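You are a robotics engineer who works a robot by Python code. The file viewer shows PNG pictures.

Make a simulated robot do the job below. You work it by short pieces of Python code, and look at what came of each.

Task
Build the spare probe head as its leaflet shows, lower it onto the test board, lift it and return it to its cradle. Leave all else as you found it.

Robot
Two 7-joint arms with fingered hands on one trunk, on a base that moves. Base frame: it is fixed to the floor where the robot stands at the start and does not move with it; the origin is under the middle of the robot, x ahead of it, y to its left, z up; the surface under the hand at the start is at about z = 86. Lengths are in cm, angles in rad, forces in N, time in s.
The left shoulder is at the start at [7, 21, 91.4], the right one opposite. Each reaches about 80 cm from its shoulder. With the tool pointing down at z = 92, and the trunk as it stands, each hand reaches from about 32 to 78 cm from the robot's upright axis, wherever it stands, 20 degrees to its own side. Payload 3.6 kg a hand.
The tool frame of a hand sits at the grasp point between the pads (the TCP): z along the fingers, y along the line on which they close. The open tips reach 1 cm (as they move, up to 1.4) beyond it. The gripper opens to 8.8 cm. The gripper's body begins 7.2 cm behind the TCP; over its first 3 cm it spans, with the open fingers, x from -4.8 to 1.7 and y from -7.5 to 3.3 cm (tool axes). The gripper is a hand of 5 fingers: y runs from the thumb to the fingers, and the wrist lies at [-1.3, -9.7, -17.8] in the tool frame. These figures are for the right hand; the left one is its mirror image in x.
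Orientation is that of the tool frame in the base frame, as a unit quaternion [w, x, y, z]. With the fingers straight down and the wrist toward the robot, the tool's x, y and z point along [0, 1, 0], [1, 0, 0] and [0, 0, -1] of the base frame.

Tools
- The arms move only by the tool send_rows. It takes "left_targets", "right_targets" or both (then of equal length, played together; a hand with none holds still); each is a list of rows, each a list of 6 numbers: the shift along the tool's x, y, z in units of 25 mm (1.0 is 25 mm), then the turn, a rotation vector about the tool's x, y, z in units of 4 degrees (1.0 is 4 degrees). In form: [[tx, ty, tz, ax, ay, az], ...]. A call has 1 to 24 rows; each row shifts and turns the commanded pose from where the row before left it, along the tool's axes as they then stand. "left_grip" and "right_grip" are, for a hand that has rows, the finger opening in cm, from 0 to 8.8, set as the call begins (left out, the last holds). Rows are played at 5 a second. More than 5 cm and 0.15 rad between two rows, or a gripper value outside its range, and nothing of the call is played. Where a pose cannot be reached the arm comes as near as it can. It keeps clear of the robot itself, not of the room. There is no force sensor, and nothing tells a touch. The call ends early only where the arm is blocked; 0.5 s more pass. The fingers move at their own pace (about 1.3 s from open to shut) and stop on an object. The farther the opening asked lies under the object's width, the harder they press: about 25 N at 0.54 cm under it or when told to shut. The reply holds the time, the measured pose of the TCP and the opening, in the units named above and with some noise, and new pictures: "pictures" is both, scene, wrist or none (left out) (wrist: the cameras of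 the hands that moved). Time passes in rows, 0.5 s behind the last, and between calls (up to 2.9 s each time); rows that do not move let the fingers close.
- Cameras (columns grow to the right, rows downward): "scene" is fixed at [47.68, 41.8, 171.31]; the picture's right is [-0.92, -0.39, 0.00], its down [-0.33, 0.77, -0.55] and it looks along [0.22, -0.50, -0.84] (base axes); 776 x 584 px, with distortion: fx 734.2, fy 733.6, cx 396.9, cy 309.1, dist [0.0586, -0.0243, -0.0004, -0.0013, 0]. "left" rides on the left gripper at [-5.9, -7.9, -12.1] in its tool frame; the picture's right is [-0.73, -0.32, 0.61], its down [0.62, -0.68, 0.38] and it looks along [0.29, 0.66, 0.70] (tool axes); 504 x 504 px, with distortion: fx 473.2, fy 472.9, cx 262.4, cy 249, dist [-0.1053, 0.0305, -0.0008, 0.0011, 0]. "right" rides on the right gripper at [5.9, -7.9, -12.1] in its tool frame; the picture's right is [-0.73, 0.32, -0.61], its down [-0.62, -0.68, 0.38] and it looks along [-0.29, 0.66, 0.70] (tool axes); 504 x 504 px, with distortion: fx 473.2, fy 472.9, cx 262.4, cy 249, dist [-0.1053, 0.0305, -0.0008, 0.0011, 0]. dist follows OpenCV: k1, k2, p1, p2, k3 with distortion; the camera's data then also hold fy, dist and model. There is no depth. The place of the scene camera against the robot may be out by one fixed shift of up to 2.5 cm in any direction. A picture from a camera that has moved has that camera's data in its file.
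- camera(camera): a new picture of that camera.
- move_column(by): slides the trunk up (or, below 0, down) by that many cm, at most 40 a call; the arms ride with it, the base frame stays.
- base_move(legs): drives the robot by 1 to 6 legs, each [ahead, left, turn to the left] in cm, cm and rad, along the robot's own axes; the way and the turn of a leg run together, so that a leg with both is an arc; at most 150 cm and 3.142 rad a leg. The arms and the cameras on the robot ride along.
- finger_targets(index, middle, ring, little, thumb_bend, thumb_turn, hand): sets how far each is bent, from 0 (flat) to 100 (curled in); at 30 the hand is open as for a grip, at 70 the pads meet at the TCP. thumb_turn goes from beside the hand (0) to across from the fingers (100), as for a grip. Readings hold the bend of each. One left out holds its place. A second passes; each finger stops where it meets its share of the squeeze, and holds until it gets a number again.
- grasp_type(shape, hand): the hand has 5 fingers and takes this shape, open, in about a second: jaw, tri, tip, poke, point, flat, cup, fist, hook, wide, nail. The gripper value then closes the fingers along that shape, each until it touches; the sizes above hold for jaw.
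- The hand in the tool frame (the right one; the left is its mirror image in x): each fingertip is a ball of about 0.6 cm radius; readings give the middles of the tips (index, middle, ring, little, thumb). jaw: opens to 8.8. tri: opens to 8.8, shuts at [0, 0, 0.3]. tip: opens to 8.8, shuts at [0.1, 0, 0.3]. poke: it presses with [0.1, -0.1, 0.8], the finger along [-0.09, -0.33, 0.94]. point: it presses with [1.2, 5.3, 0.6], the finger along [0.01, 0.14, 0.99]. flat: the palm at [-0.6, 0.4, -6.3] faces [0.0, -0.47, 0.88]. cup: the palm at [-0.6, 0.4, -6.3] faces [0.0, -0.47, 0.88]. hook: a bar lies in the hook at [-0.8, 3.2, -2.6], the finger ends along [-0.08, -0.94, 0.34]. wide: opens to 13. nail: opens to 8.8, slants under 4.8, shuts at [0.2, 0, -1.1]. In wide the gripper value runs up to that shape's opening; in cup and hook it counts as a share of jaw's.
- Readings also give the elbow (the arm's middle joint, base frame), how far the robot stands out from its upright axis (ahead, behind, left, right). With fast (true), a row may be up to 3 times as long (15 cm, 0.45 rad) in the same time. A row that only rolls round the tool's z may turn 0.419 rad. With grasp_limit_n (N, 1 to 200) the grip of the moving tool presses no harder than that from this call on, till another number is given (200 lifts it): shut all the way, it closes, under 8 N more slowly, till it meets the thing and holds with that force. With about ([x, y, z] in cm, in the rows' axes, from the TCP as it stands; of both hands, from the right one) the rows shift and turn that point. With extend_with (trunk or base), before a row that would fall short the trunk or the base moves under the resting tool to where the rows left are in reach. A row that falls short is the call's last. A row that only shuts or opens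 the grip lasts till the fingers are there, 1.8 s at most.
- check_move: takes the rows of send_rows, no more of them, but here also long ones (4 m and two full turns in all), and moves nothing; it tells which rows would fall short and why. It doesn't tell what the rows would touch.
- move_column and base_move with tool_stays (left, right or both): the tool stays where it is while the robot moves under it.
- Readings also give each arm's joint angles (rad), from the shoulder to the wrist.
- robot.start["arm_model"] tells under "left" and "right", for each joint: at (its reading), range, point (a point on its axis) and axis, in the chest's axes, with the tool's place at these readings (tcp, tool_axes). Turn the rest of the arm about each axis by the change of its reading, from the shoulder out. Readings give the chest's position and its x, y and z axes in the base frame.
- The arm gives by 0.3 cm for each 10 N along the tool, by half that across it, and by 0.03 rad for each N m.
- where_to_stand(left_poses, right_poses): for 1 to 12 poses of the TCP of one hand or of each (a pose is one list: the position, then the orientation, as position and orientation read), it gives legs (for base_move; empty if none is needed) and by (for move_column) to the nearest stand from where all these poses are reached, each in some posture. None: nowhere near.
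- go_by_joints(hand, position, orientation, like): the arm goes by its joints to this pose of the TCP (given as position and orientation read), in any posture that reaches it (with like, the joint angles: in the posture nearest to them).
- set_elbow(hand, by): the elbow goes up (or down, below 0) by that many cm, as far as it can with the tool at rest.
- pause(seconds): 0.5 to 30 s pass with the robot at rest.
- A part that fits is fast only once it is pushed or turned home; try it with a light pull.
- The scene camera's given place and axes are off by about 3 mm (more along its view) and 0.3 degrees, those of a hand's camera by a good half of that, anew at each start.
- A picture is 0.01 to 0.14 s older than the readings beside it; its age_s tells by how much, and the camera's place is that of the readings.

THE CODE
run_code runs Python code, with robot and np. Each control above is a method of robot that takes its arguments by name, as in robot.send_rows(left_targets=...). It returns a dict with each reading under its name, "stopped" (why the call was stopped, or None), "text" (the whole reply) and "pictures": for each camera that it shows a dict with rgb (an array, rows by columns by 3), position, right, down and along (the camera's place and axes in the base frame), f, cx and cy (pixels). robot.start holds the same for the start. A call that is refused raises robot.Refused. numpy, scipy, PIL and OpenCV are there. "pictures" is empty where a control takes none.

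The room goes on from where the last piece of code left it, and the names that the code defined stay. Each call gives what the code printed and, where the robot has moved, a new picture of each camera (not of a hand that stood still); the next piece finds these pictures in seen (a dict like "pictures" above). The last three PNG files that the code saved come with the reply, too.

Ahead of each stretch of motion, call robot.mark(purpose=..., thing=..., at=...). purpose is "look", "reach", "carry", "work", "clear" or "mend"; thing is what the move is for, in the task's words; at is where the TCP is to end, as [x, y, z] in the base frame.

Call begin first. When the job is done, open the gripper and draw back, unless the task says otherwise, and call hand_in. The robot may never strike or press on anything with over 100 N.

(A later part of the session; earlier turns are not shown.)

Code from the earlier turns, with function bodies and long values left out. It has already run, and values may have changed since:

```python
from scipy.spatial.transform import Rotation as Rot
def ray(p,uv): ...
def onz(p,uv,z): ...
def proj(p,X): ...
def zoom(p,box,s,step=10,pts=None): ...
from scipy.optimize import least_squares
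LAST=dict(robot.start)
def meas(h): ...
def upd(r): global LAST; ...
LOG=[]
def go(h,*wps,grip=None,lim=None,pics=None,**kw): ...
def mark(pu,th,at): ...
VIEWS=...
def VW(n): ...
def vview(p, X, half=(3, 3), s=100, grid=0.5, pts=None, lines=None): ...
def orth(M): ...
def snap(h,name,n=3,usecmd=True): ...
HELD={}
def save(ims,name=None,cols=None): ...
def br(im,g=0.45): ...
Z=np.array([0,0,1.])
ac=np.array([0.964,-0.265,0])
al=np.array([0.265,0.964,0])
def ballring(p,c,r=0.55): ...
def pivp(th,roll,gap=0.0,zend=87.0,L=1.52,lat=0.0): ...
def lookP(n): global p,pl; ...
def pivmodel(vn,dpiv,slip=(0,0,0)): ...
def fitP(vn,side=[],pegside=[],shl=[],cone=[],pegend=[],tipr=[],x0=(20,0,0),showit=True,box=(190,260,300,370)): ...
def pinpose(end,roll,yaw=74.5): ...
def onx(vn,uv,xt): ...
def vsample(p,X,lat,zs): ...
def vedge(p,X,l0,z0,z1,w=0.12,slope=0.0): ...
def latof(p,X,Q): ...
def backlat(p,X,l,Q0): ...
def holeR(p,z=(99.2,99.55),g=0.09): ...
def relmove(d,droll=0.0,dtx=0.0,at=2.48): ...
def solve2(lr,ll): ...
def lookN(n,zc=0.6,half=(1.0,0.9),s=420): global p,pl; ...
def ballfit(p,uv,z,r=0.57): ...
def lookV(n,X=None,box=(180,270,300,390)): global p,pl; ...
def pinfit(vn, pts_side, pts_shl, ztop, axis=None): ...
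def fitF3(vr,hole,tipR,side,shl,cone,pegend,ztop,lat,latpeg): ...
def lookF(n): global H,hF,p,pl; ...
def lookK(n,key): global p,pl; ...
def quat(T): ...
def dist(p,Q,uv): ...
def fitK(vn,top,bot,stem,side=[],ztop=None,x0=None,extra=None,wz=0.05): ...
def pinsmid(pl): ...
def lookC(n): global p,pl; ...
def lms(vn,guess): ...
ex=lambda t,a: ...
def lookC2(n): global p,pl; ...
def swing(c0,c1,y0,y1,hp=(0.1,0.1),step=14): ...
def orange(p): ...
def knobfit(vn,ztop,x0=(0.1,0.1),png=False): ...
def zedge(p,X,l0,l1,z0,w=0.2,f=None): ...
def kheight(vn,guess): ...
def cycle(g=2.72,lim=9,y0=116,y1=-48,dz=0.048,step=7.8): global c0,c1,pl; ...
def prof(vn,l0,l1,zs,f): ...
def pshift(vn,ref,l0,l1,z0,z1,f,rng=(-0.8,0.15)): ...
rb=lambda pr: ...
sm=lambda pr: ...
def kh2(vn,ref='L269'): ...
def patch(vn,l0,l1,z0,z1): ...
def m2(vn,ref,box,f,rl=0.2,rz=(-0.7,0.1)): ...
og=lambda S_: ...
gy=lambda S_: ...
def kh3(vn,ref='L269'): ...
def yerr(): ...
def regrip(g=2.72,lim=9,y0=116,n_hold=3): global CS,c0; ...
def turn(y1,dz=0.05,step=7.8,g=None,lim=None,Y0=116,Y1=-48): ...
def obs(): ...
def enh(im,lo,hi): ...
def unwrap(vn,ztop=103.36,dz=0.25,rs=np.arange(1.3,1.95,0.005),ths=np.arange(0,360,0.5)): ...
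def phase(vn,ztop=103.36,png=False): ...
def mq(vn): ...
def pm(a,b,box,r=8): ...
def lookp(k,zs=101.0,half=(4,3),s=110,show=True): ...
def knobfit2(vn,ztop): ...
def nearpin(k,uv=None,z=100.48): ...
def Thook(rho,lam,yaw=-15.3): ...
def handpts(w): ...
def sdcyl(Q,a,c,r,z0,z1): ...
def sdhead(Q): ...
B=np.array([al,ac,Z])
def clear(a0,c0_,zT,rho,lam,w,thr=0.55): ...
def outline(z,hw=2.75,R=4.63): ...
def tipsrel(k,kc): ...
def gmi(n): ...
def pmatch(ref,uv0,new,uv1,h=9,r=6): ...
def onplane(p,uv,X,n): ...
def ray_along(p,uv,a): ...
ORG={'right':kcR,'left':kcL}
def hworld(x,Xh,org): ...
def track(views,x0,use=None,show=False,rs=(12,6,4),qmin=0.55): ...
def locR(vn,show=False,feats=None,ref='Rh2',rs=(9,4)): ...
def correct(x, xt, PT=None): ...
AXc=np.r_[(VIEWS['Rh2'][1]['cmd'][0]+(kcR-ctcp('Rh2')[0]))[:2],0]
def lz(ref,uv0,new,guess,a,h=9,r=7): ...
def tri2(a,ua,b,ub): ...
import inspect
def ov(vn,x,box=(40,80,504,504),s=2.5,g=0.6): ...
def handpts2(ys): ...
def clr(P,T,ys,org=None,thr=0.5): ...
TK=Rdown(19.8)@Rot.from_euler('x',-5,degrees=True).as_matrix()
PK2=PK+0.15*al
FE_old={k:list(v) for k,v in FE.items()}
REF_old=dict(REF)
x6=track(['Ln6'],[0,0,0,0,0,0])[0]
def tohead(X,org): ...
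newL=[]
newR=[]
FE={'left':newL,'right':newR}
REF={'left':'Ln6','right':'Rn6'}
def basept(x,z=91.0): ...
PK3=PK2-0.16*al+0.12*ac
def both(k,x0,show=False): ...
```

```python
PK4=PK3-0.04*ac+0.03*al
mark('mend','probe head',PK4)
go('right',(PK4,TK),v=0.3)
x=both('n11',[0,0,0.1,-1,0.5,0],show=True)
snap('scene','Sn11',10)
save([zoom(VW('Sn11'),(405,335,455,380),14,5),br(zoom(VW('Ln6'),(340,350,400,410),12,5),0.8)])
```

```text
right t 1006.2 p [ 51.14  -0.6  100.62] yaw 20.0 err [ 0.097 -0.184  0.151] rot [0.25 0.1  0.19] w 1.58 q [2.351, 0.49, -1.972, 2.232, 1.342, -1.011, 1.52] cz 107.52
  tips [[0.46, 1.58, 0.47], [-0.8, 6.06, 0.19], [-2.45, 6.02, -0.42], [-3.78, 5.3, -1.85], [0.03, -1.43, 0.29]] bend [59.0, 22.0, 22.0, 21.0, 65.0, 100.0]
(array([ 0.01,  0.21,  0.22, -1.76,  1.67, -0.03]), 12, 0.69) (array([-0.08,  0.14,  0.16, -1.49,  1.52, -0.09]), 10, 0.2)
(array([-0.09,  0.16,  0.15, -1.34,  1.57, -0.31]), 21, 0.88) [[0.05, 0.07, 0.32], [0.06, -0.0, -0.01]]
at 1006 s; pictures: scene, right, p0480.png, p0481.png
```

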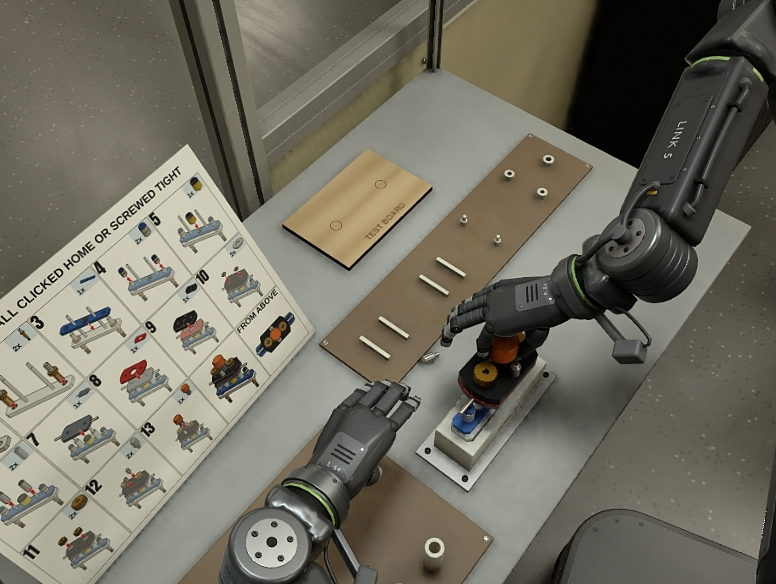

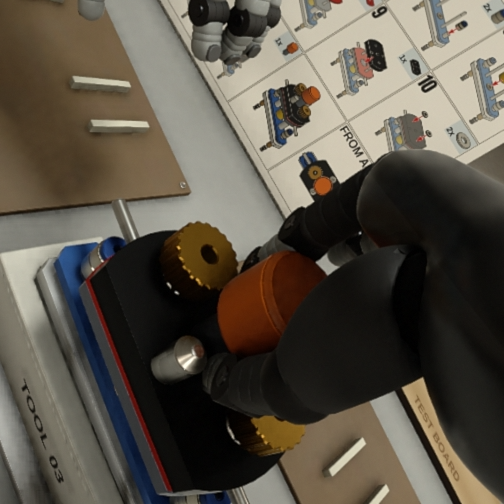

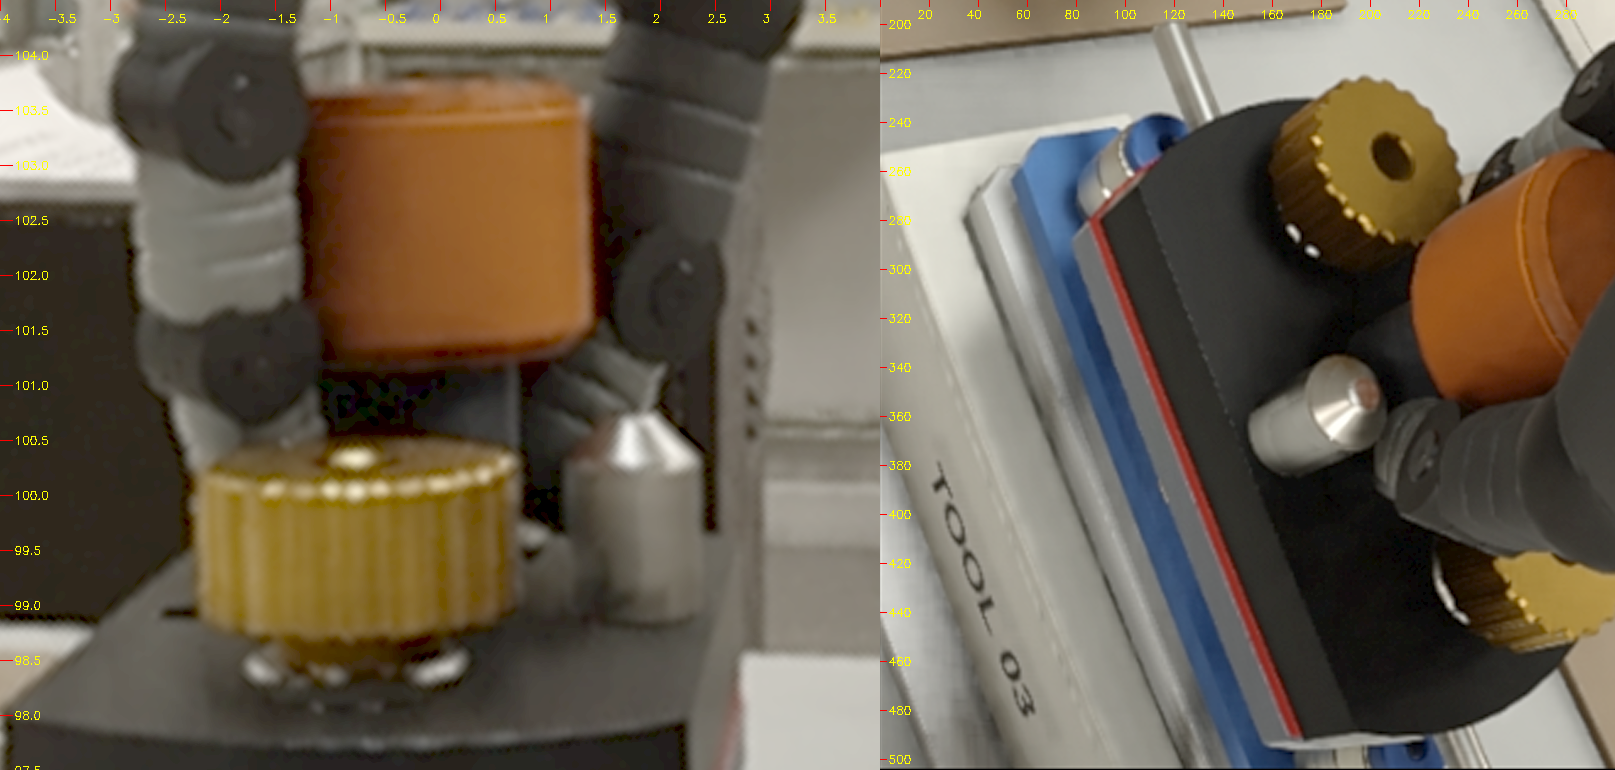

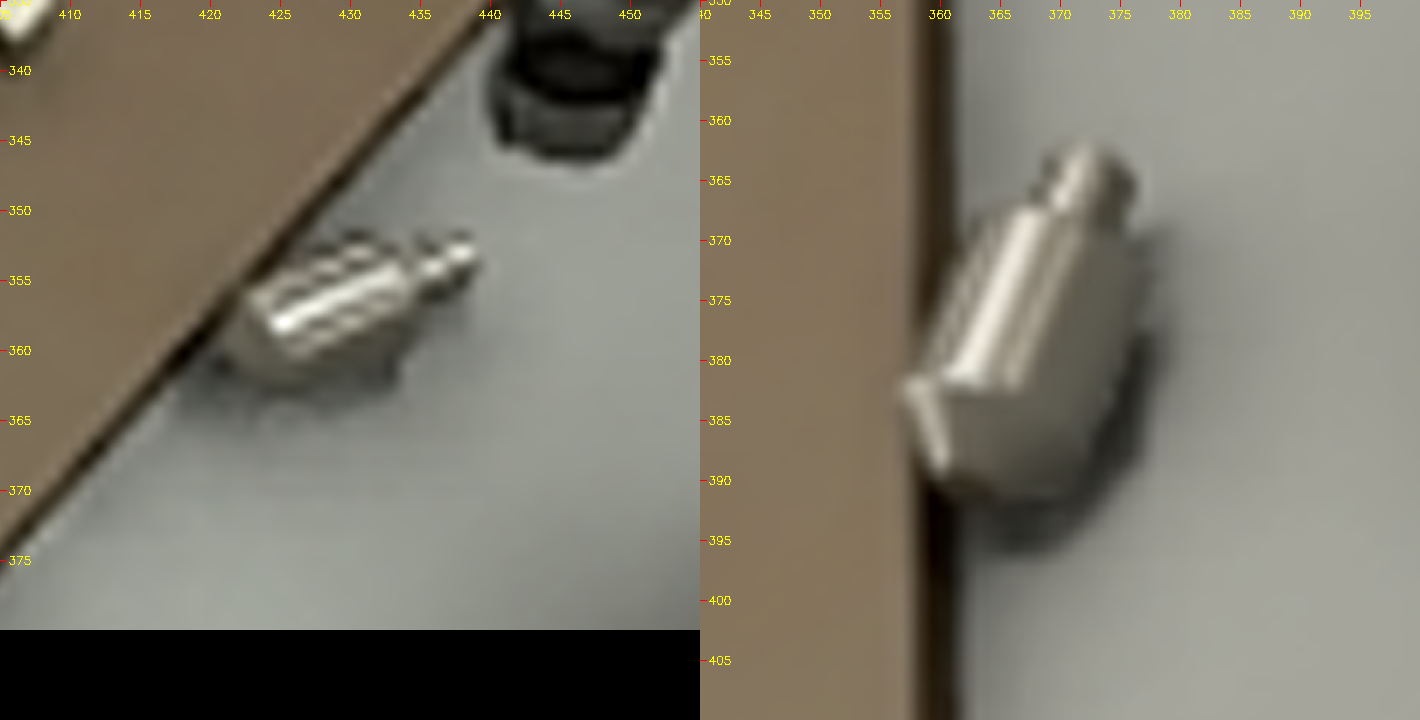

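```python
PK5=PK4+0.25*al-0.15*ac-0.15*Z
mark('mend','probe head',PK5)
go('right',(PK5,TK),v=0.2)
x=both('n12',[0,0,0.0,-0.5,0.3,0])
mark('clear','probe head',PK5)
upd(robot.finger_targets(hand='right',index=46,thumb_bend=46,thumb_turn=100))
x=both('n13',[0,0,0,0,0,0],show=True)
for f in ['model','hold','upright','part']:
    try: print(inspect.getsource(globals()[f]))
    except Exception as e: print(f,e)
for h,c,L in LOG:
    if 545<L['time']<712:
        P,T=c; print(h[0],round(L['time']),P.round(2),'x',T[:,0].round(2),'y',T[:,1].round(2),'z',T[:,2].round(2),L[h+'_gripper_width'],[int(b) for b in L[h+'_bend']])
```

```text
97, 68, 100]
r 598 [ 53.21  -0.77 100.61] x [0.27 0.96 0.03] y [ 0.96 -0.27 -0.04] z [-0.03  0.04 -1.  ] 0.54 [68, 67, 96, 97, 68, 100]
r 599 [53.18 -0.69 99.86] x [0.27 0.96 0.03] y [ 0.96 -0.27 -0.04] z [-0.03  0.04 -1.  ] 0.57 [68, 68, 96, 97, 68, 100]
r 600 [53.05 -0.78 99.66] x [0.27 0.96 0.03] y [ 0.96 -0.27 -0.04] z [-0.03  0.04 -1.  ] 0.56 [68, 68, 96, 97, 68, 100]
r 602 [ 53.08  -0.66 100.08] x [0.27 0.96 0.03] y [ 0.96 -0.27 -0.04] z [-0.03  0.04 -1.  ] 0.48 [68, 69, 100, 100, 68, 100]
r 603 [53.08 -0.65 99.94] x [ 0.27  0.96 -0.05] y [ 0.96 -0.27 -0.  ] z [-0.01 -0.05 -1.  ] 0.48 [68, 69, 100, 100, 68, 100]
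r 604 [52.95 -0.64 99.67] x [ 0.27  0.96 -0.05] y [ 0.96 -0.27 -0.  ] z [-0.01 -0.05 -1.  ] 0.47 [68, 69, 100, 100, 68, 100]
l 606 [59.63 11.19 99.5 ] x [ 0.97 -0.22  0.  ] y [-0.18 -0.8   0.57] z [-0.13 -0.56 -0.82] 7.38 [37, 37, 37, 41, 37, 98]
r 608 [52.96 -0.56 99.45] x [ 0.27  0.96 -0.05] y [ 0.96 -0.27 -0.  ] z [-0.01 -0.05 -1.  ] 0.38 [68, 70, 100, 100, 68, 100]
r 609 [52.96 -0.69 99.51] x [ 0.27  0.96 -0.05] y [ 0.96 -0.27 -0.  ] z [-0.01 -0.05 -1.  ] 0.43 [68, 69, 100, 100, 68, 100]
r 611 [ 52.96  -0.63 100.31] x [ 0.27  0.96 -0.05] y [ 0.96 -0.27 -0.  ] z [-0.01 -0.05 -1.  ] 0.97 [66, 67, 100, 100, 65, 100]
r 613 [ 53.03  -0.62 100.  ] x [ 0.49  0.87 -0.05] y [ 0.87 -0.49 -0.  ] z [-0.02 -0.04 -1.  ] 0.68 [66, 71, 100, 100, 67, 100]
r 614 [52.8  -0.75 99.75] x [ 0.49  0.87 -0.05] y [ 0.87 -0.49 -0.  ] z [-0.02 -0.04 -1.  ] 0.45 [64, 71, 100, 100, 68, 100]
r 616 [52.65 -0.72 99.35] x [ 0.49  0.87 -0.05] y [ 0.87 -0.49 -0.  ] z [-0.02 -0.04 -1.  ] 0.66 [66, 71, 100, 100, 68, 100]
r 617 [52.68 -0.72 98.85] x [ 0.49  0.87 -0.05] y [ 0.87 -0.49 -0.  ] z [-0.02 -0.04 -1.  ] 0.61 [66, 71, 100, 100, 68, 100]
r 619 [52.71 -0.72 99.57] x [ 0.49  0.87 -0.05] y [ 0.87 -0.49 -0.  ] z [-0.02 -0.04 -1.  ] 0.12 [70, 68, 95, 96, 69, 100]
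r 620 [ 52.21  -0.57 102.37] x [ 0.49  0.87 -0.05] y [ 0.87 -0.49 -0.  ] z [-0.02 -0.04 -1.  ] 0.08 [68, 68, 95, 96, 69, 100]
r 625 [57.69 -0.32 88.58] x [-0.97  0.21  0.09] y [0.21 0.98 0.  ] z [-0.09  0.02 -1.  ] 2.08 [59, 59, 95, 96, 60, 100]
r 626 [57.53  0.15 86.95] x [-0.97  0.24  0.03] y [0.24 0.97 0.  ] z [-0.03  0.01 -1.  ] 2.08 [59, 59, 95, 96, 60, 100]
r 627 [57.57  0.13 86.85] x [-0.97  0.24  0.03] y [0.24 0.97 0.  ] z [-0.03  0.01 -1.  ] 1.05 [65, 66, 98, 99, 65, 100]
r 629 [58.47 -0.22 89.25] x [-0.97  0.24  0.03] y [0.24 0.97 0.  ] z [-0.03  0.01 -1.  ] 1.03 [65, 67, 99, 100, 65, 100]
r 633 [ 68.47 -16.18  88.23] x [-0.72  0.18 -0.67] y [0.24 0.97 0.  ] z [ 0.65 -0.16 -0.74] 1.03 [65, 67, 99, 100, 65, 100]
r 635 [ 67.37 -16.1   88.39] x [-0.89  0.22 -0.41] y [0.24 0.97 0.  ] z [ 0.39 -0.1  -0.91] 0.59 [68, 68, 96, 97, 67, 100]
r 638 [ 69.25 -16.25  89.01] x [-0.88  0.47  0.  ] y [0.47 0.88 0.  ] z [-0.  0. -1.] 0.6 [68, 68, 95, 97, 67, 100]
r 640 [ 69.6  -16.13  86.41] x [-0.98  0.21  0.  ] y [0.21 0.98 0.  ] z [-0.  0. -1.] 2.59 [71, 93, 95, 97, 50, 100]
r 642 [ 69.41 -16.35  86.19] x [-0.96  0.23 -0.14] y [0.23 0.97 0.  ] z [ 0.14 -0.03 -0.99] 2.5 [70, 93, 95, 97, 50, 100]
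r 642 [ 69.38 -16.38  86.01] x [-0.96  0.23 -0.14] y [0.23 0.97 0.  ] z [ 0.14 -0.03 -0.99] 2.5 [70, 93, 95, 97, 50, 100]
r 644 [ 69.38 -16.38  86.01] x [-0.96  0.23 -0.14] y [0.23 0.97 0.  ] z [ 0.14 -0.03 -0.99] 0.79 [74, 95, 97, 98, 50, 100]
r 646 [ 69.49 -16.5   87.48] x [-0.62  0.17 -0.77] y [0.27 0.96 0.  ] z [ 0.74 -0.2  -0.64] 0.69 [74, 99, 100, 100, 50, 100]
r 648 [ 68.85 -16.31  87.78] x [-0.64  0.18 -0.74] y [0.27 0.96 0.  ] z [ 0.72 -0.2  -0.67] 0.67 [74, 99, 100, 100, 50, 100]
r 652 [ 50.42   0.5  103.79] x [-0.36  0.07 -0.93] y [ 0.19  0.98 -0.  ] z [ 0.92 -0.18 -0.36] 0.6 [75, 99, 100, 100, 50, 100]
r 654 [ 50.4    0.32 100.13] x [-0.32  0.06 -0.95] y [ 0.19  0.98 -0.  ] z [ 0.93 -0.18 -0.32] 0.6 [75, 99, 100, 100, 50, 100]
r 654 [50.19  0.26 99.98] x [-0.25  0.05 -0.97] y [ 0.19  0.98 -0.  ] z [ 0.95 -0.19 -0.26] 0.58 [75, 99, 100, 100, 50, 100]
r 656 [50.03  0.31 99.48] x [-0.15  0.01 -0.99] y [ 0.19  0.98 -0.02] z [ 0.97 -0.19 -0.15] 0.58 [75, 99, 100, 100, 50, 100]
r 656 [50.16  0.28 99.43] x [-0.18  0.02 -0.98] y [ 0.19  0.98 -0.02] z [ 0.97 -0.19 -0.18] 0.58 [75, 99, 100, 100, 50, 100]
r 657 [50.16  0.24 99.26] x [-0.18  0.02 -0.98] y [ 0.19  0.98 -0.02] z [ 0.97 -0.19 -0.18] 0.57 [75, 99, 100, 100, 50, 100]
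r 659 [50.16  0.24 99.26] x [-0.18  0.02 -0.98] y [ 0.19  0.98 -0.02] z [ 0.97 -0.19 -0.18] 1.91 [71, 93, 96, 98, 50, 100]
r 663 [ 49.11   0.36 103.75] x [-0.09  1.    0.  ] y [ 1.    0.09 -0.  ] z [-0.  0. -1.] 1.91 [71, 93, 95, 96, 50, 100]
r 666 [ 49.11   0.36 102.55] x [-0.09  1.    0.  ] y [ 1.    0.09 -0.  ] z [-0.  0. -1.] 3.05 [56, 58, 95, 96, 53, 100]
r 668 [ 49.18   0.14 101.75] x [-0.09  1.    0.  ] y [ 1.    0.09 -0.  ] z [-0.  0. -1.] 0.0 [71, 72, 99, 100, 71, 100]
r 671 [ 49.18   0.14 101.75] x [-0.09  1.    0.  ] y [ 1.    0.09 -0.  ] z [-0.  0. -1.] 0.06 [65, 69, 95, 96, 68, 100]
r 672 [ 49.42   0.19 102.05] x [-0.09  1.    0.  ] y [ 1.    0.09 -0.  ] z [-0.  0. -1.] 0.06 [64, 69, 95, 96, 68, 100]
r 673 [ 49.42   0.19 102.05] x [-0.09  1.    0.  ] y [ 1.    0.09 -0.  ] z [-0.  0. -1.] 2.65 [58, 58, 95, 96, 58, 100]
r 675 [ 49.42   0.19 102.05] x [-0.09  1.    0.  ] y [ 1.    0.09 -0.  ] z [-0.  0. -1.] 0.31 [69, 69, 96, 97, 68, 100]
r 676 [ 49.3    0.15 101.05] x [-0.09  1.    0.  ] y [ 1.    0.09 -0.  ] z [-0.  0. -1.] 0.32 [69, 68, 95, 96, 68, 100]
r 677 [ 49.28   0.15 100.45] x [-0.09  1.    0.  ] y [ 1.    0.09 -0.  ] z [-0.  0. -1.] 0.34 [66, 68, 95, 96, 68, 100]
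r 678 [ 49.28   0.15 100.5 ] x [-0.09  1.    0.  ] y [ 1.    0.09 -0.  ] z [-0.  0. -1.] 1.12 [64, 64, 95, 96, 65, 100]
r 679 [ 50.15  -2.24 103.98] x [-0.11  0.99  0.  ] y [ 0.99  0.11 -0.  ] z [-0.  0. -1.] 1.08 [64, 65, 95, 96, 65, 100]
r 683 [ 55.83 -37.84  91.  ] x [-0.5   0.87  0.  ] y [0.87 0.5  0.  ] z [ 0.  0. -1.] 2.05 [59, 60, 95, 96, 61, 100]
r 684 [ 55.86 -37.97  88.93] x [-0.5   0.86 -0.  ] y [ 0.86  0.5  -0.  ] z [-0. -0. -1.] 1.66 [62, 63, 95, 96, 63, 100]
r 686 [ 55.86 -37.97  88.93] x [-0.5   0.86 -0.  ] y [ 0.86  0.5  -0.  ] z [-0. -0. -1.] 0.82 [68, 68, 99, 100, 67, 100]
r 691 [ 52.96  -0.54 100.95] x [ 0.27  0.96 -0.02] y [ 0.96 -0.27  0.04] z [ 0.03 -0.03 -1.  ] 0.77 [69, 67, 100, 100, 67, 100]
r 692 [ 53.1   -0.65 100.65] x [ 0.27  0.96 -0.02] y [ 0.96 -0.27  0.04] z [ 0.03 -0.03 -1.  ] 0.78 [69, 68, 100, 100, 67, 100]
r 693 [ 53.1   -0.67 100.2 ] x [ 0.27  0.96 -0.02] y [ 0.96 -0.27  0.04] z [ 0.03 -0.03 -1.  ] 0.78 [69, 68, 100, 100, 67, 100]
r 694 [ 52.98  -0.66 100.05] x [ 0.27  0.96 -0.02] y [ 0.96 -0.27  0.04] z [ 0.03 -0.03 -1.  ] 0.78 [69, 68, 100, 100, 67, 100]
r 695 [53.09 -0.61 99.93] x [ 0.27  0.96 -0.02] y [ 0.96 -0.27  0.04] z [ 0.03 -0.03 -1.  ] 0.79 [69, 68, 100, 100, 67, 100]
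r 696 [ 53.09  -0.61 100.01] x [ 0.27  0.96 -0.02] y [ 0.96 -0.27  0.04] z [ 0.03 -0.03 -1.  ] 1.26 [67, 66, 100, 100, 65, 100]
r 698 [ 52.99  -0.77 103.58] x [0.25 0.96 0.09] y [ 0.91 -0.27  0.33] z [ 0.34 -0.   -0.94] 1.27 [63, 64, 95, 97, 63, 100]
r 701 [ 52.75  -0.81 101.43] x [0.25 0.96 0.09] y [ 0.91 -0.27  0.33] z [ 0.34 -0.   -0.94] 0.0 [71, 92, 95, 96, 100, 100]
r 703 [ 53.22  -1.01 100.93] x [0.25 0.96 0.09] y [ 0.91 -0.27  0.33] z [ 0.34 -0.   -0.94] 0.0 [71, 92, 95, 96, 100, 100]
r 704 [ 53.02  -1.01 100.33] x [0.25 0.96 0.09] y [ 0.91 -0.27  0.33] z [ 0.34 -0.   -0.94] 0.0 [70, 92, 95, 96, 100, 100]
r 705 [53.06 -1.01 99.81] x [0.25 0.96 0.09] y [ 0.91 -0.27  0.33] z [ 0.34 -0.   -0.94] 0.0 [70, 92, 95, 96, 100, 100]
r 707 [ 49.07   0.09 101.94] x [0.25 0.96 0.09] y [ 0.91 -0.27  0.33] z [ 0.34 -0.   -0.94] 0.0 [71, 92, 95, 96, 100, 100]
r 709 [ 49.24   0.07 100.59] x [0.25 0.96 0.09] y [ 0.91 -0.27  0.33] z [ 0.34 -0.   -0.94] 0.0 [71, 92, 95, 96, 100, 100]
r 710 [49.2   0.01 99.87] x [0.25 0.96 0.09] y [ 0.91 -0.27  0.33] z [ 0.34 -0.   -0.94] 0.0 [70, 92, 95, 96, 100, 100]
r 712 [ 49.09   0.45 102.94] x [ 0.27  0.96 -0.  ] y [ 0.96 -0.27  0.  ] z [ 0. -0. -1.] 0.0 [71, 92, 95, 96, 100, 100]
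at 1008 s; pictures: scene, right, p0482.png
```

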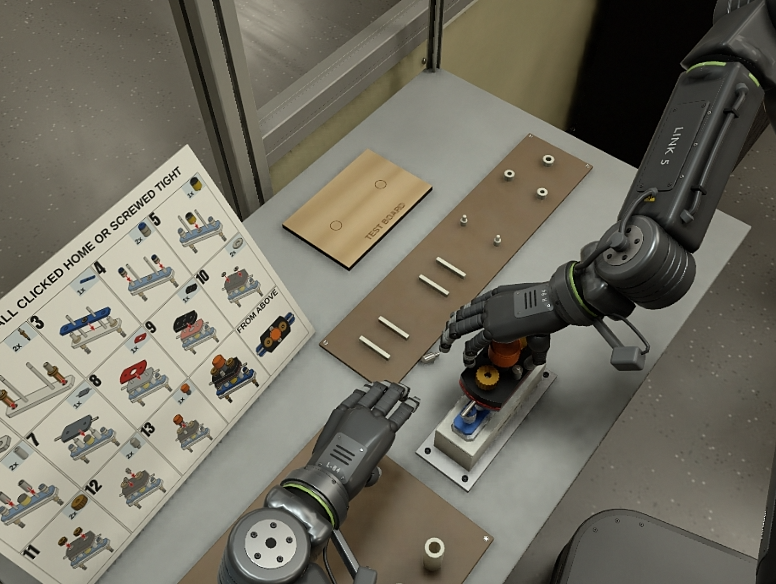

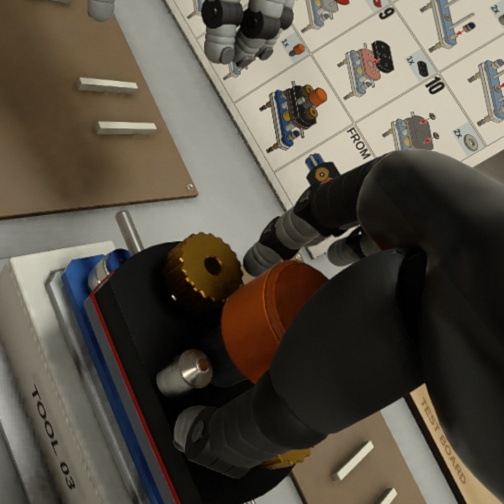

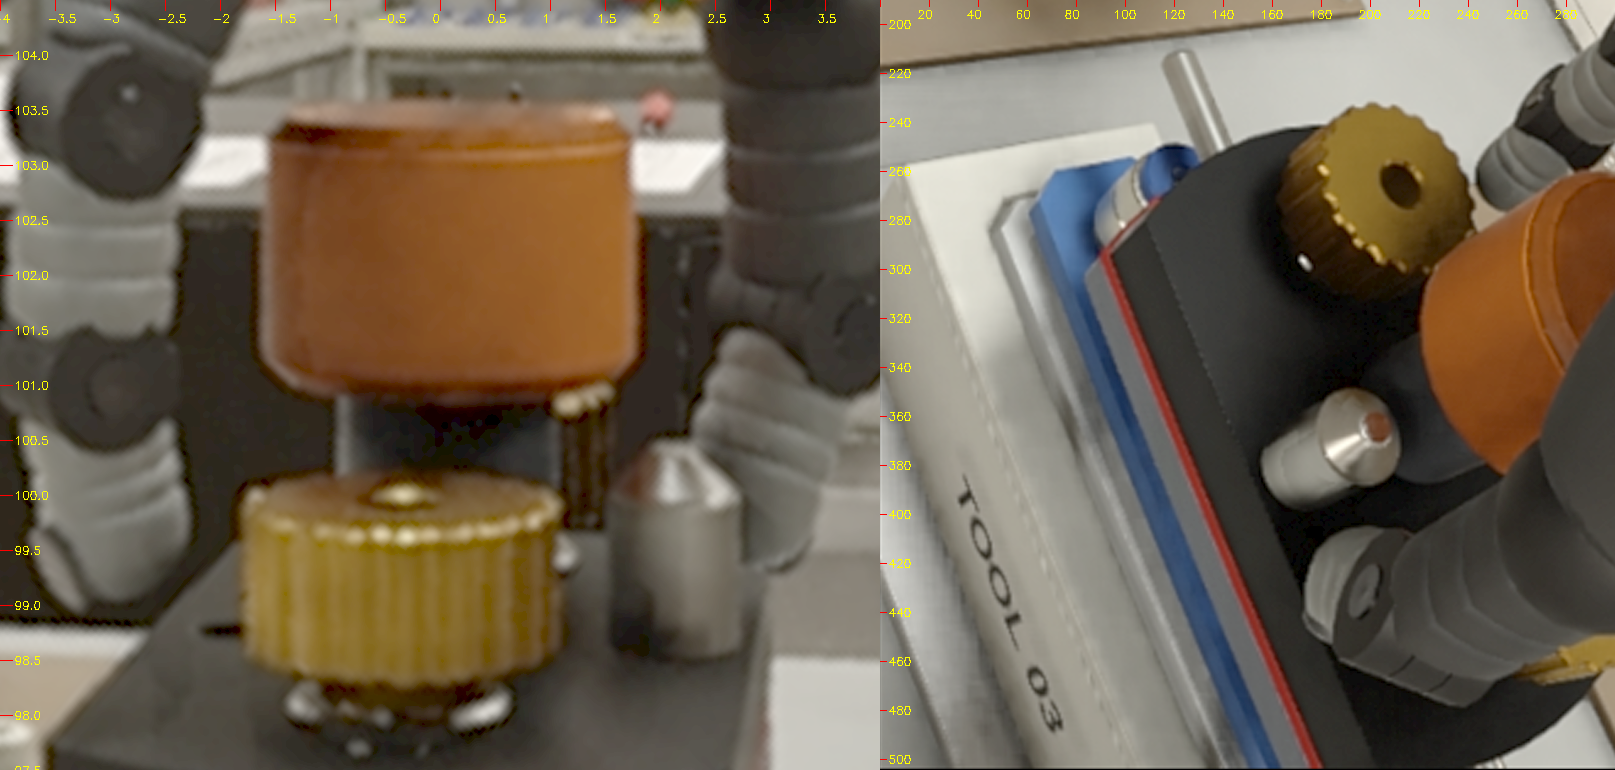

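```python
print(x)
S=VW('Sn11'); L=VW('Ln6')
for nm,a,b in (('peg end',(438.7,353.6),(374,363.5)),('apex',(421,361.2),(361.5,389.5)),('shoulder',(434.3,355.6),(370.8,370.5))):
    print(nm,onz(S,np.array(a),86.63).round(2),onz(L,np.array(b),86.63).round(2))
print('edge',onz(S,np.array([(405,374.6),(440,336.6)]),86.7).round(2),onz(L,np.array([(358.3,350),(358,410)]),86.7).round(2))
print([k for k in VIEWS if k[0]=='R'][-150:])
```

```text
[-0.19 -0.02 -0.04 -0.2  -0.11 -0.14]
peg end [59.74 -5.55 86.63] [59.69 -5.52 86.63]
apex [61.45 -3.55 86.63] [61.44 -3.76 86.63]
shoulder [60.16 -5.04 86.63] [60.16 -5.02 86.63]
edge [[62.6  -0.85 86.7 ]
 [60.52 -8.03 86.7 ]] [[60.34 -8.73 86.7 ]
 [62.25 -1.83 86.7 ]]
['R199', 'R200', 'R201', 'R202', 'R203', 'R204', 'R205', 'R206', 'R207', 'R208', 'R210', 'R211', 'R212', 'R213', 'R214', 'R215', 'R216', 'R217', 'R218', 'R219', 'R220', 'R221', 'R222', 'R223', 'R224', 'R225', 'R226', 'R227', 'R228', 'R229', 'R230', 'R231', 'R232', 'R233', 'R234', 'R235', 'R236', 'R237', 'R238', 'R239', 'R240', 'R241', 'R242', 'R243', 'R244', 'R245', 'R246', 'R247', 'R248', 'R249', 'R250', 'R251', 'R252', 'R253', 'R254', 'R255', 'R256', 'R257', 'R258', 'R260', 'R261', 'R262', 'R263', 'R264', 'R265', 'R266', 'R267', 'R268', 'R269', 'Ro270', 'R270', 'Ro271', 'R271', 'Ro272', 'R272', 'Ro273', 'R273', 'Ro274', 'R274', 'Ro275', 'R275', 'Ro276', 'R276', 'Ro277', 'R278', 'R279', 'R280', 'Ro281', 'R282', 'R283', 'Ro284', 'R285', 'R286', 'Rq1', 'R287', 'R287b', 'R288', 'R288b', 'Ro289', 'Rp0', 'Rp1', 'Rp2', 'Rp3', 'Rp4', 'Rp5', 'Rp6', 'Rp7', 'Rp8', 'Rq2', 'Rq3', 'Rq4', 'Rq5', 'Rq6', 'Rq7', 'Rq8', 'Rq9', 'Rq10', 'Rq11', 'Rq12', 'Rq13', 'Rq14', 'Rq15', 'Rq16', 'Rq17', 'Rq18', 'Rh1', 'Rh2', 'Rh3', 'Rh4', 'Rh5', 'Rh6', 'Rh7', 'Rh8', 'Rh9', 'Rh10', 'Rh11', 'Rn0', 'Rn1',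 'Rn2', 'Rn3', 'Rn4', 'Rn5', 'Rn6', 'Rn7', 'Rn8', 'Rn9', 'Rn10', 'Rn11', 'Rn12', 'Rn13']
at 1008 s; pictures: none, as the robot has not moved
```

```python
ks=[(k,VIEWS[k][1]['last']['time']) for k in VIEWS if 'last' in VIEWS[k][1] and 624<VIEWS[k][1]['last']['time']<660]
print(ks)
print(robot.start['arm_model']['right'])
print({k:LAST[k] for k in LAST if 'chest' in k or 'elbow' in k or 'base' in k or 'stands' in k})
print(LAST['text'])
```

```text
[('R210', 624.7), ('L210', 624.7), ('R211', 625.8), ('L211', 625.8), ('R212', 627.3), ('R213', 629.4), ('L213', 629.4), ('S213', 629.4), ('R214', 633.0), ('L214', 633.0), ('R215', 635.3), ('L215', 635.3), ('R216', 638.8), ('L216', 638.8), ('R217', 640.4), ('L217', 640.4), ('R218', 640.4), ('S218', 640.4), ('R219', 642.0), ('L219', 642.0), ('R220', 643.9), ('L220', 643.9), ('R221', 646.3), ('L221', 646.3), ('R222', 647.5), ('L222', 647.5), ('R223', 652.3), ('L223', 652.3), ('R224', 653.5), ('L224', 653.5), ('R225', 654.3), ('L225', 654.3), ('R226', 655.7), ('L226', 655.7), ('R227', 656.4), ('L227', 656.4), ('R228', 657.2), ('L228', 657.2), ('R229', 658.8), ('L229', 658.8)]
{'at': [0.24923, 2.26596, 0.36809, 1.66033, 2.19632, -1.41162, 0.3077], 'range': [[-1.15192, 2.96706], [-0.40143, 2.56563], [-2.56563, 2.56563], [0.03491, 2.51327], [-2.86234, 2.86234], [-1.41372, 1.41372], [-3.00197, 3.00197]], 'point': [[6.81, -14.13, 0.05], [6.81, -20.92, 0.05], [5.35, -27.98, 5.77], [4.36, -43.78, 20.57], [12.0, -43.16, 26.62], [28.75, -37.24, 35.36], [32.07, -37.26, 30.98]], 'axis': [[0.0, -1.0, 0.0012], [-0.9686, -0.0003, -0.2487], [-0.1593, -0.7672, 0.6214], [-0.5267, 0.5984, 0.6038], [0.8459, 0.2988, 0.4418], [0.2403, -0.953, 0.1844], [0.6041, -0.0019, -0.7969]], 'slides': [False, False, False, False, False, False, False], 'tcp': [38.49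, -36.02, 17.61], 'tool_axes': [[0.0012, 1.0, -0.0015], [1.0, -0.0011, 0.0029], [0.0029, -0.0015, -1.0]]}
{'left_elbow': [35.66, 44.0, 108.51], 'right_elbow': [36.45, -32.68, 126.38], 'stands out': [58.6, 26.7, 50.6, 39.3], 'chest position': [8.51, -0.03, 107.41], 'chest axes': [[1.0, 0.0, -0.0028], [0.0, 1.0, -0.0008], [0.0028, 0.0008, 1.0]]}
time: 1008.1
left_position: [58.34, 13.13, 100.14]
left_orientation: [0.301, 0.951, -0.067, -0.02]
left_gripper_width: 7.38
left_shape: jaw
left_bend: [37.0, 37.0, 37.0, 41.0, 37.0, 98.0]
left_fingertips: [[-0.54, 4.16, 0.37], [1.0, 4.24, 0.26], [2.26, 4.28, -0.04], [3.68, 4.02, -1.26], [0.05, -4.28, 0.31]]
left_joint angles: [1.625, 0.935, -1.595, 1.503, 2.824, -1.171, -1.415]
left_elbow: [35.66, 44.0, 108.51]
right_position: [51.11, -0.05, 100.34]
right_orientation: [0.023, 0.572, 0.819, 0.036]
right_gripper_width: 5.11
right_shape: fingers
right_bend: [46.0, 22.0, 22.0, 21.0, 37.0, 98.0]
right_fingertips: [[0.5, 3.24, 0.34], [-0.8, 6.06, 0.19], [-2.45, 6.02, -0.42], [-3.78, 5.3, -1.85], [-0.01, -3.4, 0.22]]
right_joint angles: [2.342, 0.473, -1.97, 2.231, 1.332, -1.014, 1.538]
right_elbow: [36.45, -32.68, 126.38]
trunk travel left (down, up): [-61.0, 33.0]
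robot x, y, heading: [8.26, -0.09, 0.003]
stands out: [58.6, 26.7, 50.6, 39.3]
chest position: [8.51, -0.03, 107.41]
chest axes: [[1.0, 0.0, -0.0028], [0.0, 1.0, -0.0008], [0.0028, 0.0008, 1.0]]
at 1008 s; pictures: none, as the robot has not moved
```

```python
ims=[]
for k in ('R218','R219','R220','R222','R223','R227'):
    ims.append(br(zoom(VW(k),(170,240,330,400),4,20),0.6))
save(ims,cols=3)
ims=[]
for k,X in (('L219',(69.4,-16.35,88)),('L220',(69.4,-16.35,88)),('L222',(68.9,-16.3,88.5)),('L223',(50,0.5,103.8)),('L225',(50,0.3,100)),('L227',(50,0.3,100))):
    ims.append(br(vview(VW(k),X,(4,3.2),78,0.5),0.55))
save(ims,cols=3)
print(HELD)
```

```text
{'left': (array([ 0.324,  0.179, -0.407]), array([ 0.004,  0.06 , -0.998])), 'right': (array([ 0.324,  0.209, -0.522]), array([-0.009,  0.061, -0.998]))}
at 1008 s; pictures: p0483.png, p0484.png
```

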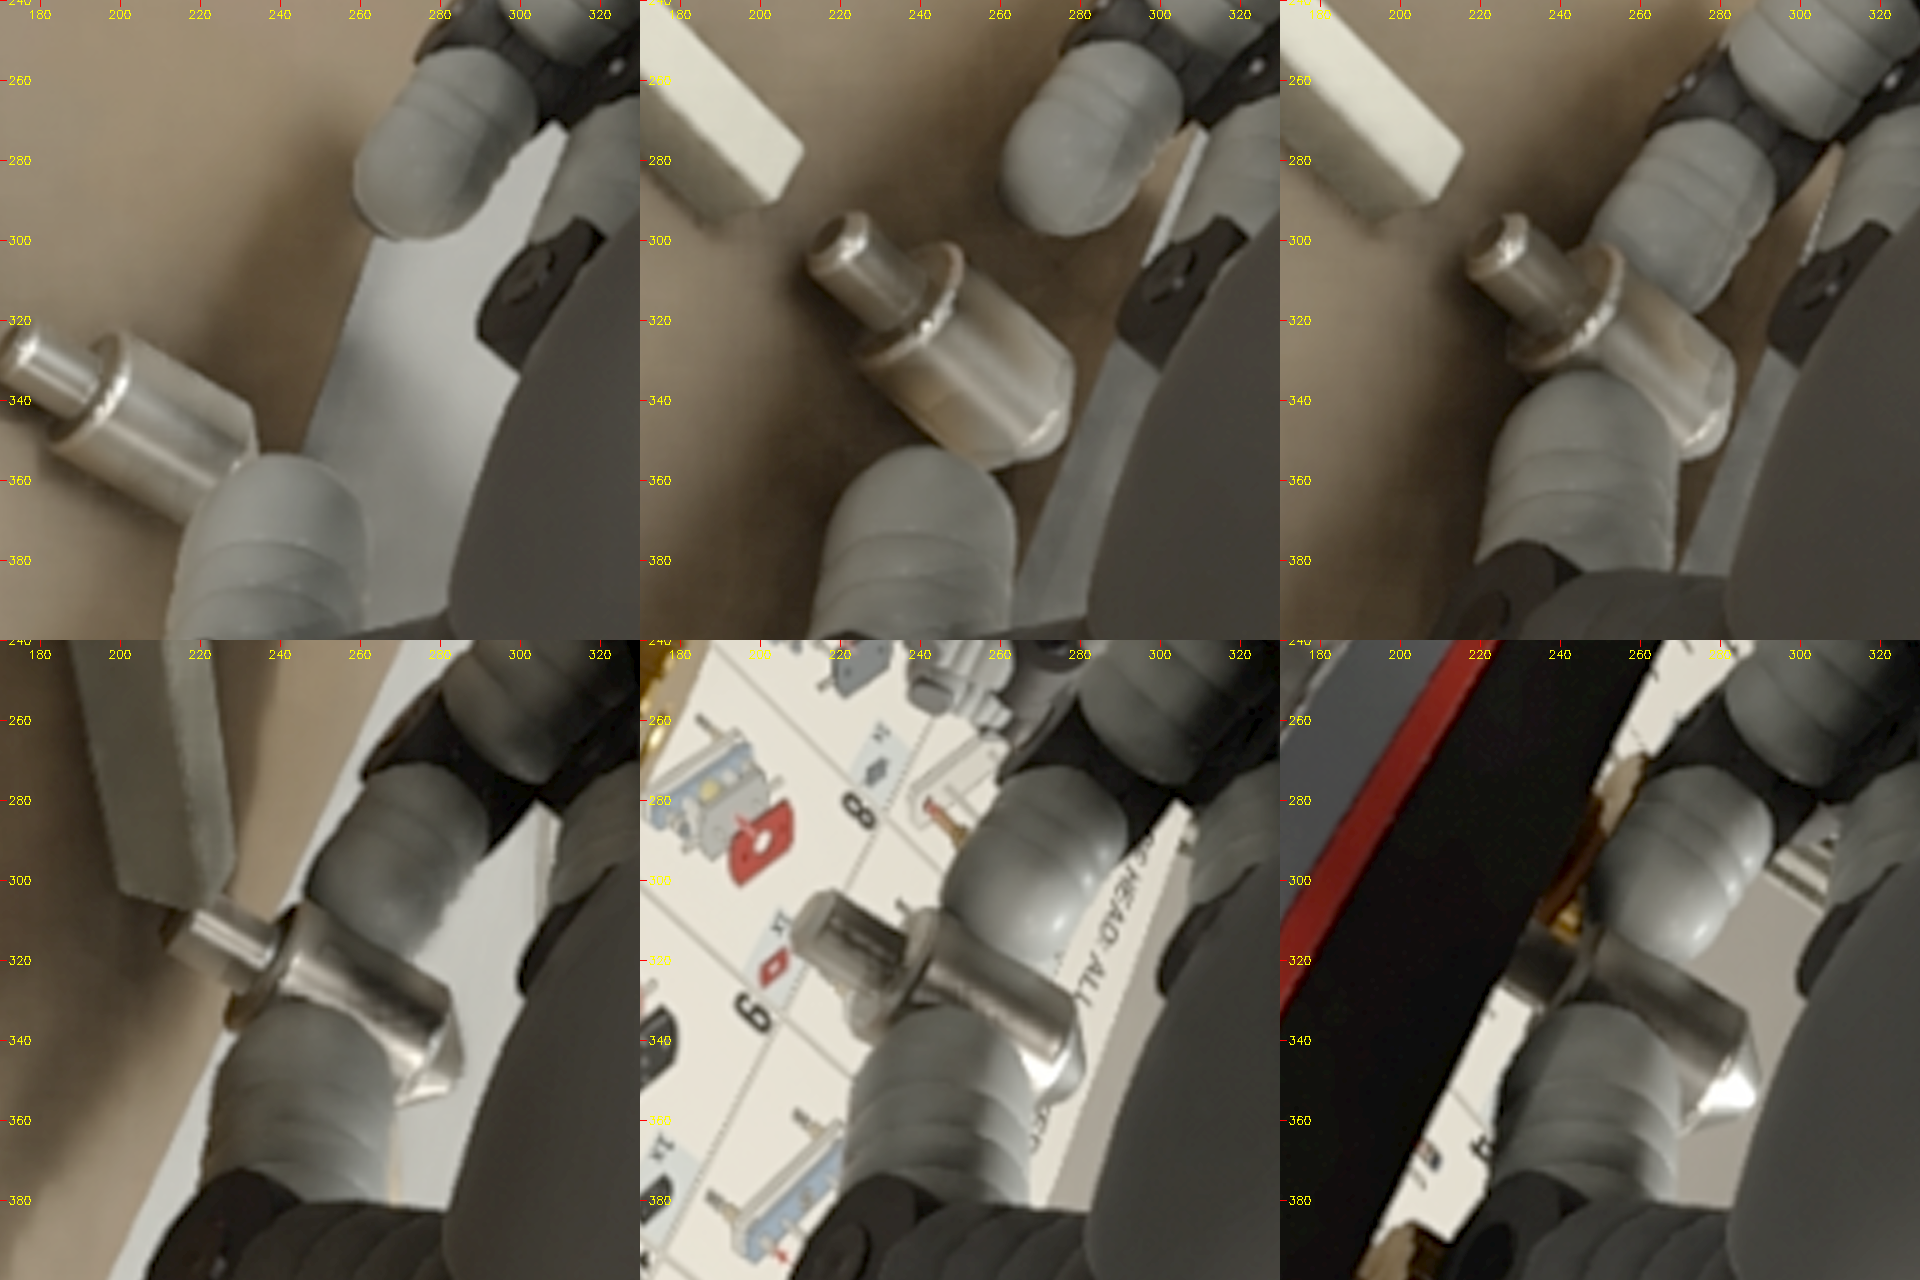

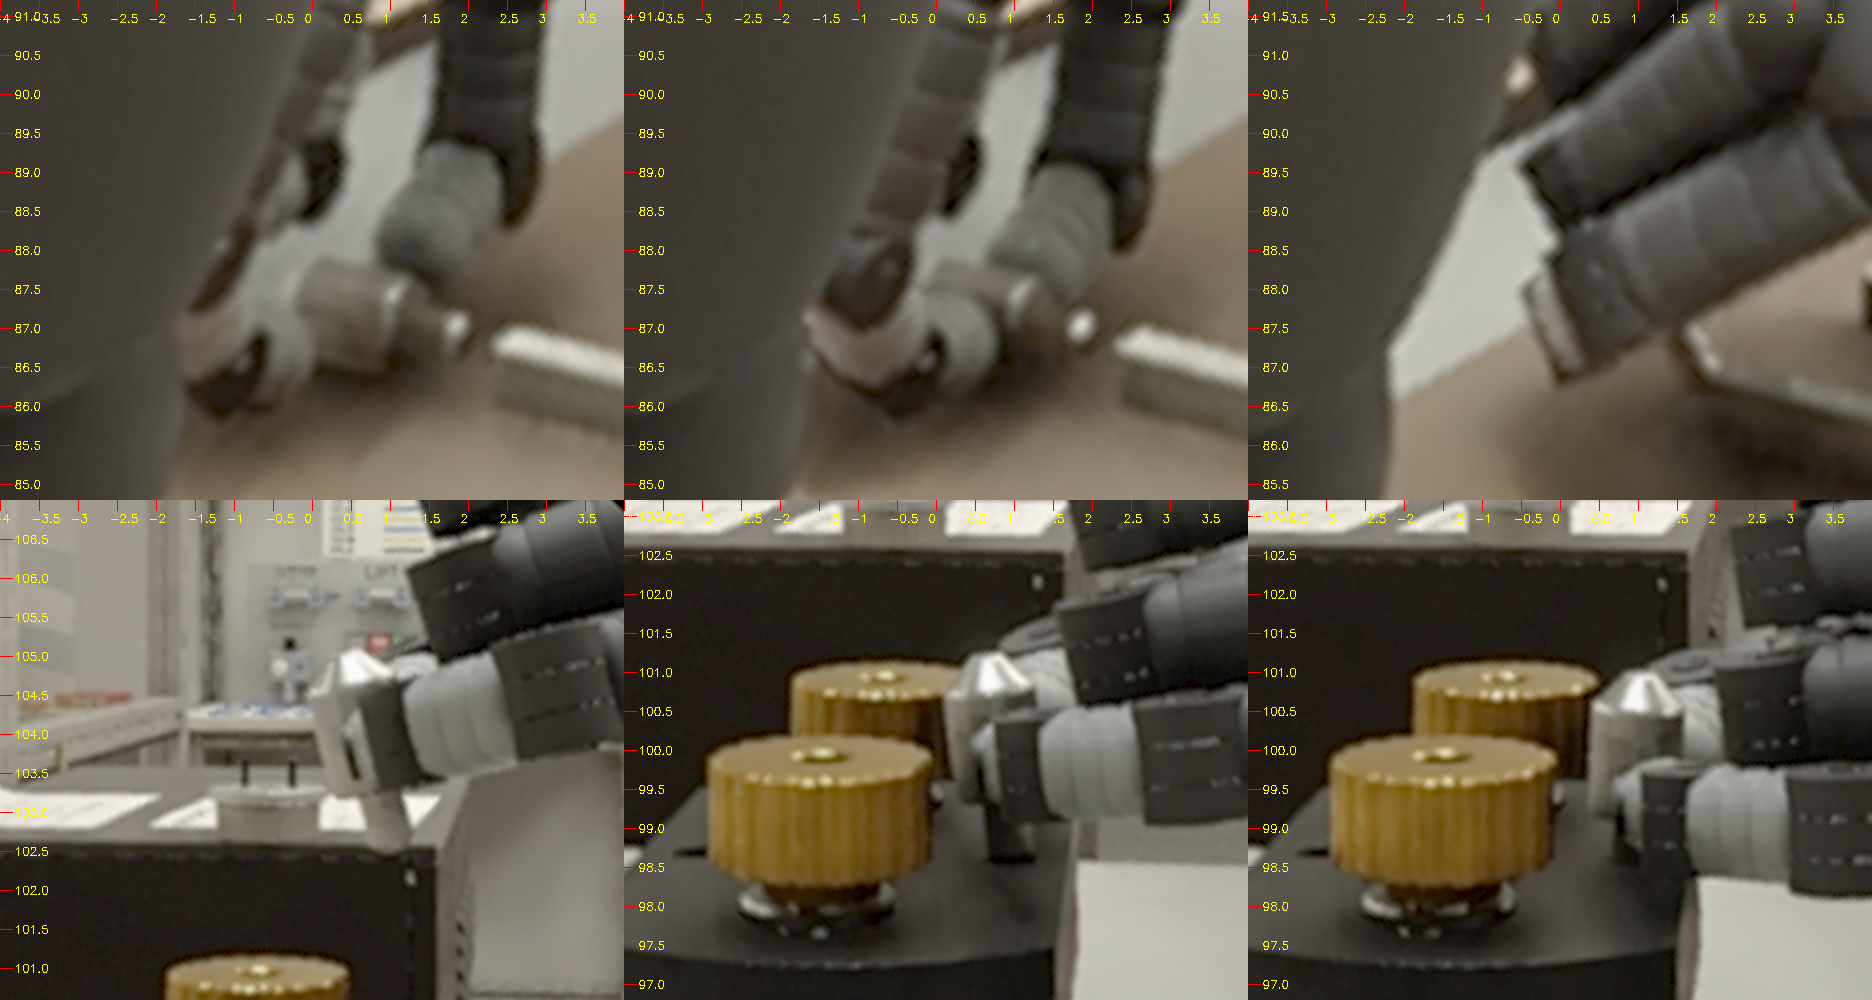

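```python
AM=robot.start['arm_model']['right']
def fk(q,h='right',chest=None):
    A=robot.start['arm_model'][h]; Rm=np.eye(3); t=np.zeros(3); pts=[]; axs=[]
    for i in range(7):
        p=Rm@np.array(A['point'][i])+t; a=Rm@np.array(A['axis'][i]); a/=np.linalg.norm(a); pts.append(p); axs.append(a)
        D=Rot.from_rotvec(a*(q[i]-A['at'][i])).as_matrix(); Rm=D@Rm; t=D@(t-p)+p
    C=np.array(LAST['chest axes']).T; c=np.array(LAST['chest position'] if chest is None else chest)
    return c+C@(Rm@np.array(A['tcp'])+t), C@Rm@np.array(A['tool_axes']).T, c+np.array(pts)@C.T
print(fk(LAST['right_joint angles'])[:2],meas('right'))
RG=np.array(AM['range'])
def ik(P,T,q0=None,h='right',chest=None,n=1,m=0.0):
    best=[]; rng=np.random.default_rng(0); RG=np.array(robot.start['arm_model'][h]['range'])
    for i in range(n):
        qs=np.clip(np.array(LAST[h+'_joint angles'] if q0 is None else q0,float)+(rng.normal(0,0.9,7) if i else 0),RG[:,0]+m+1e-3,RG[:,1]-m-1e-3)
        def f(q):
            p,Rm,_=fk(q,h,chest); return np.r_[p-P,20*Rot.from_matrix(orth(Rm)@T.T).as_rotvec(),0.01*(q-qs)]
        s=least_squares(f,qs,bounds=(RG[:,0]+m,RG[:,1]-m)); best.append((np.linalg.norm(f(s.x)[:6]),s.x))
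    best.sort(key=lambda b:b[0]>0.05); return best
def Tg(yaw,rho,lam=0): return Thook(rho,lam,yaw)
FH=AXc+2.05*ac+Z*99.6
for yaw in (40,50,60):
    for rho in (45,60,75,90):
        b=ik(FH,Tg(yaw,rho),n=5); e,q=min(b,key=lambda b:round(b[0],1)); pts=fk(q)[2]
        print(yaw,rho,round(e,2),q.round(2),'elbow',pts[3].round(0),'wrist',pts[5].round(0))
```

```text
(array([ 50.905,  -0.022, 100.335]), array([[-0.343,  0.936,  0.081],
       [ 0.939,  0.342,  0.033],
       [ 0.003,  0.088, -0.996]])) (array([ 51.11,  -0.05, 100.34]), array([[-0.344,  0.935,  0.079],
       [ 0.939,  0.343,  0.033],
       [ 0.004,  0.085, -0.996]]))
40 45 0.0 [ 1.62  0.83 -1.51  1.92  2.07 -0.76  0.49] elbow [ 38. -42. 109.] wrist [ 54. -17. 111.]
40 60 0.0 [ 1.37  0.84 -1.31  1.86  2.24 -0.77  0.39] elbow [ 38. -42. 104.] wrist [ 56. -19. 107.]
40 75 0.0 [ 1.11  0.8  -1.1   1.81  2.36 -0.8   0.33] elbow [ 37. -41.  98.] wrist [ 57. -20. 103.]
40 90 0.0 [ 0.85  0.71 -0.88  1.76  2.43 -0.85  0.33] elbow [ 35. -39.  93.] wrist [ 57. -21.  98.]
50 45 0.0 [ 1.53  0.76 -1.39  1.79  2.19 -0.94  0.27] elbow [ 40. -40. 107.] wrist [ 57. -17. 111.]
50 60 0.0 [ 1.33  0.74 -1.24  1.71  2.33 -0.98  0.22] elbow [ 39. -40. 103.] wrist [ 59. -18. 107.]
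50 75 0.0 [ 1.14  0.7  -1.09  1.64  2.44 -1.03  0.21] elbow [ 39. -39.  98.] wrist [ 60. -19. 103.]
50 90 0.0 [ 0.94  0.63 -0.94  1.6   2.53 -1.06  0.24] elbow [ 37. -37.  94.] wrist [ 60. -20.  98.]
60 45 0.0 [ 1.48  0.67 -1.32  1.65  2.26 -1.12  0.09] elbow [ 41. -38. 106.] wrist [ 60. -16. 111.]
60 60 0.0 [ 1.32  0.64 -1.21  1.55  2.39 -1.19  0.09] elbow [ 41. -37. 102.] wrist [ 62. -17. 107.]
60 75 0.0 [ 1.18  0.59 -1.1   1.48  2.49 -1.24  0.12] elbow [ 41. -36.  98.] wrist [ 63. -18. 103.]
60 90 0.0 [ 1.03  0.54 -0.99  1.43  2.59 -1.27  0.18] elbow [ 40. -35.  95.] wrist [ 63. -18.  98.]
at 1008 s; pictures: none, as the robot has not moved
```

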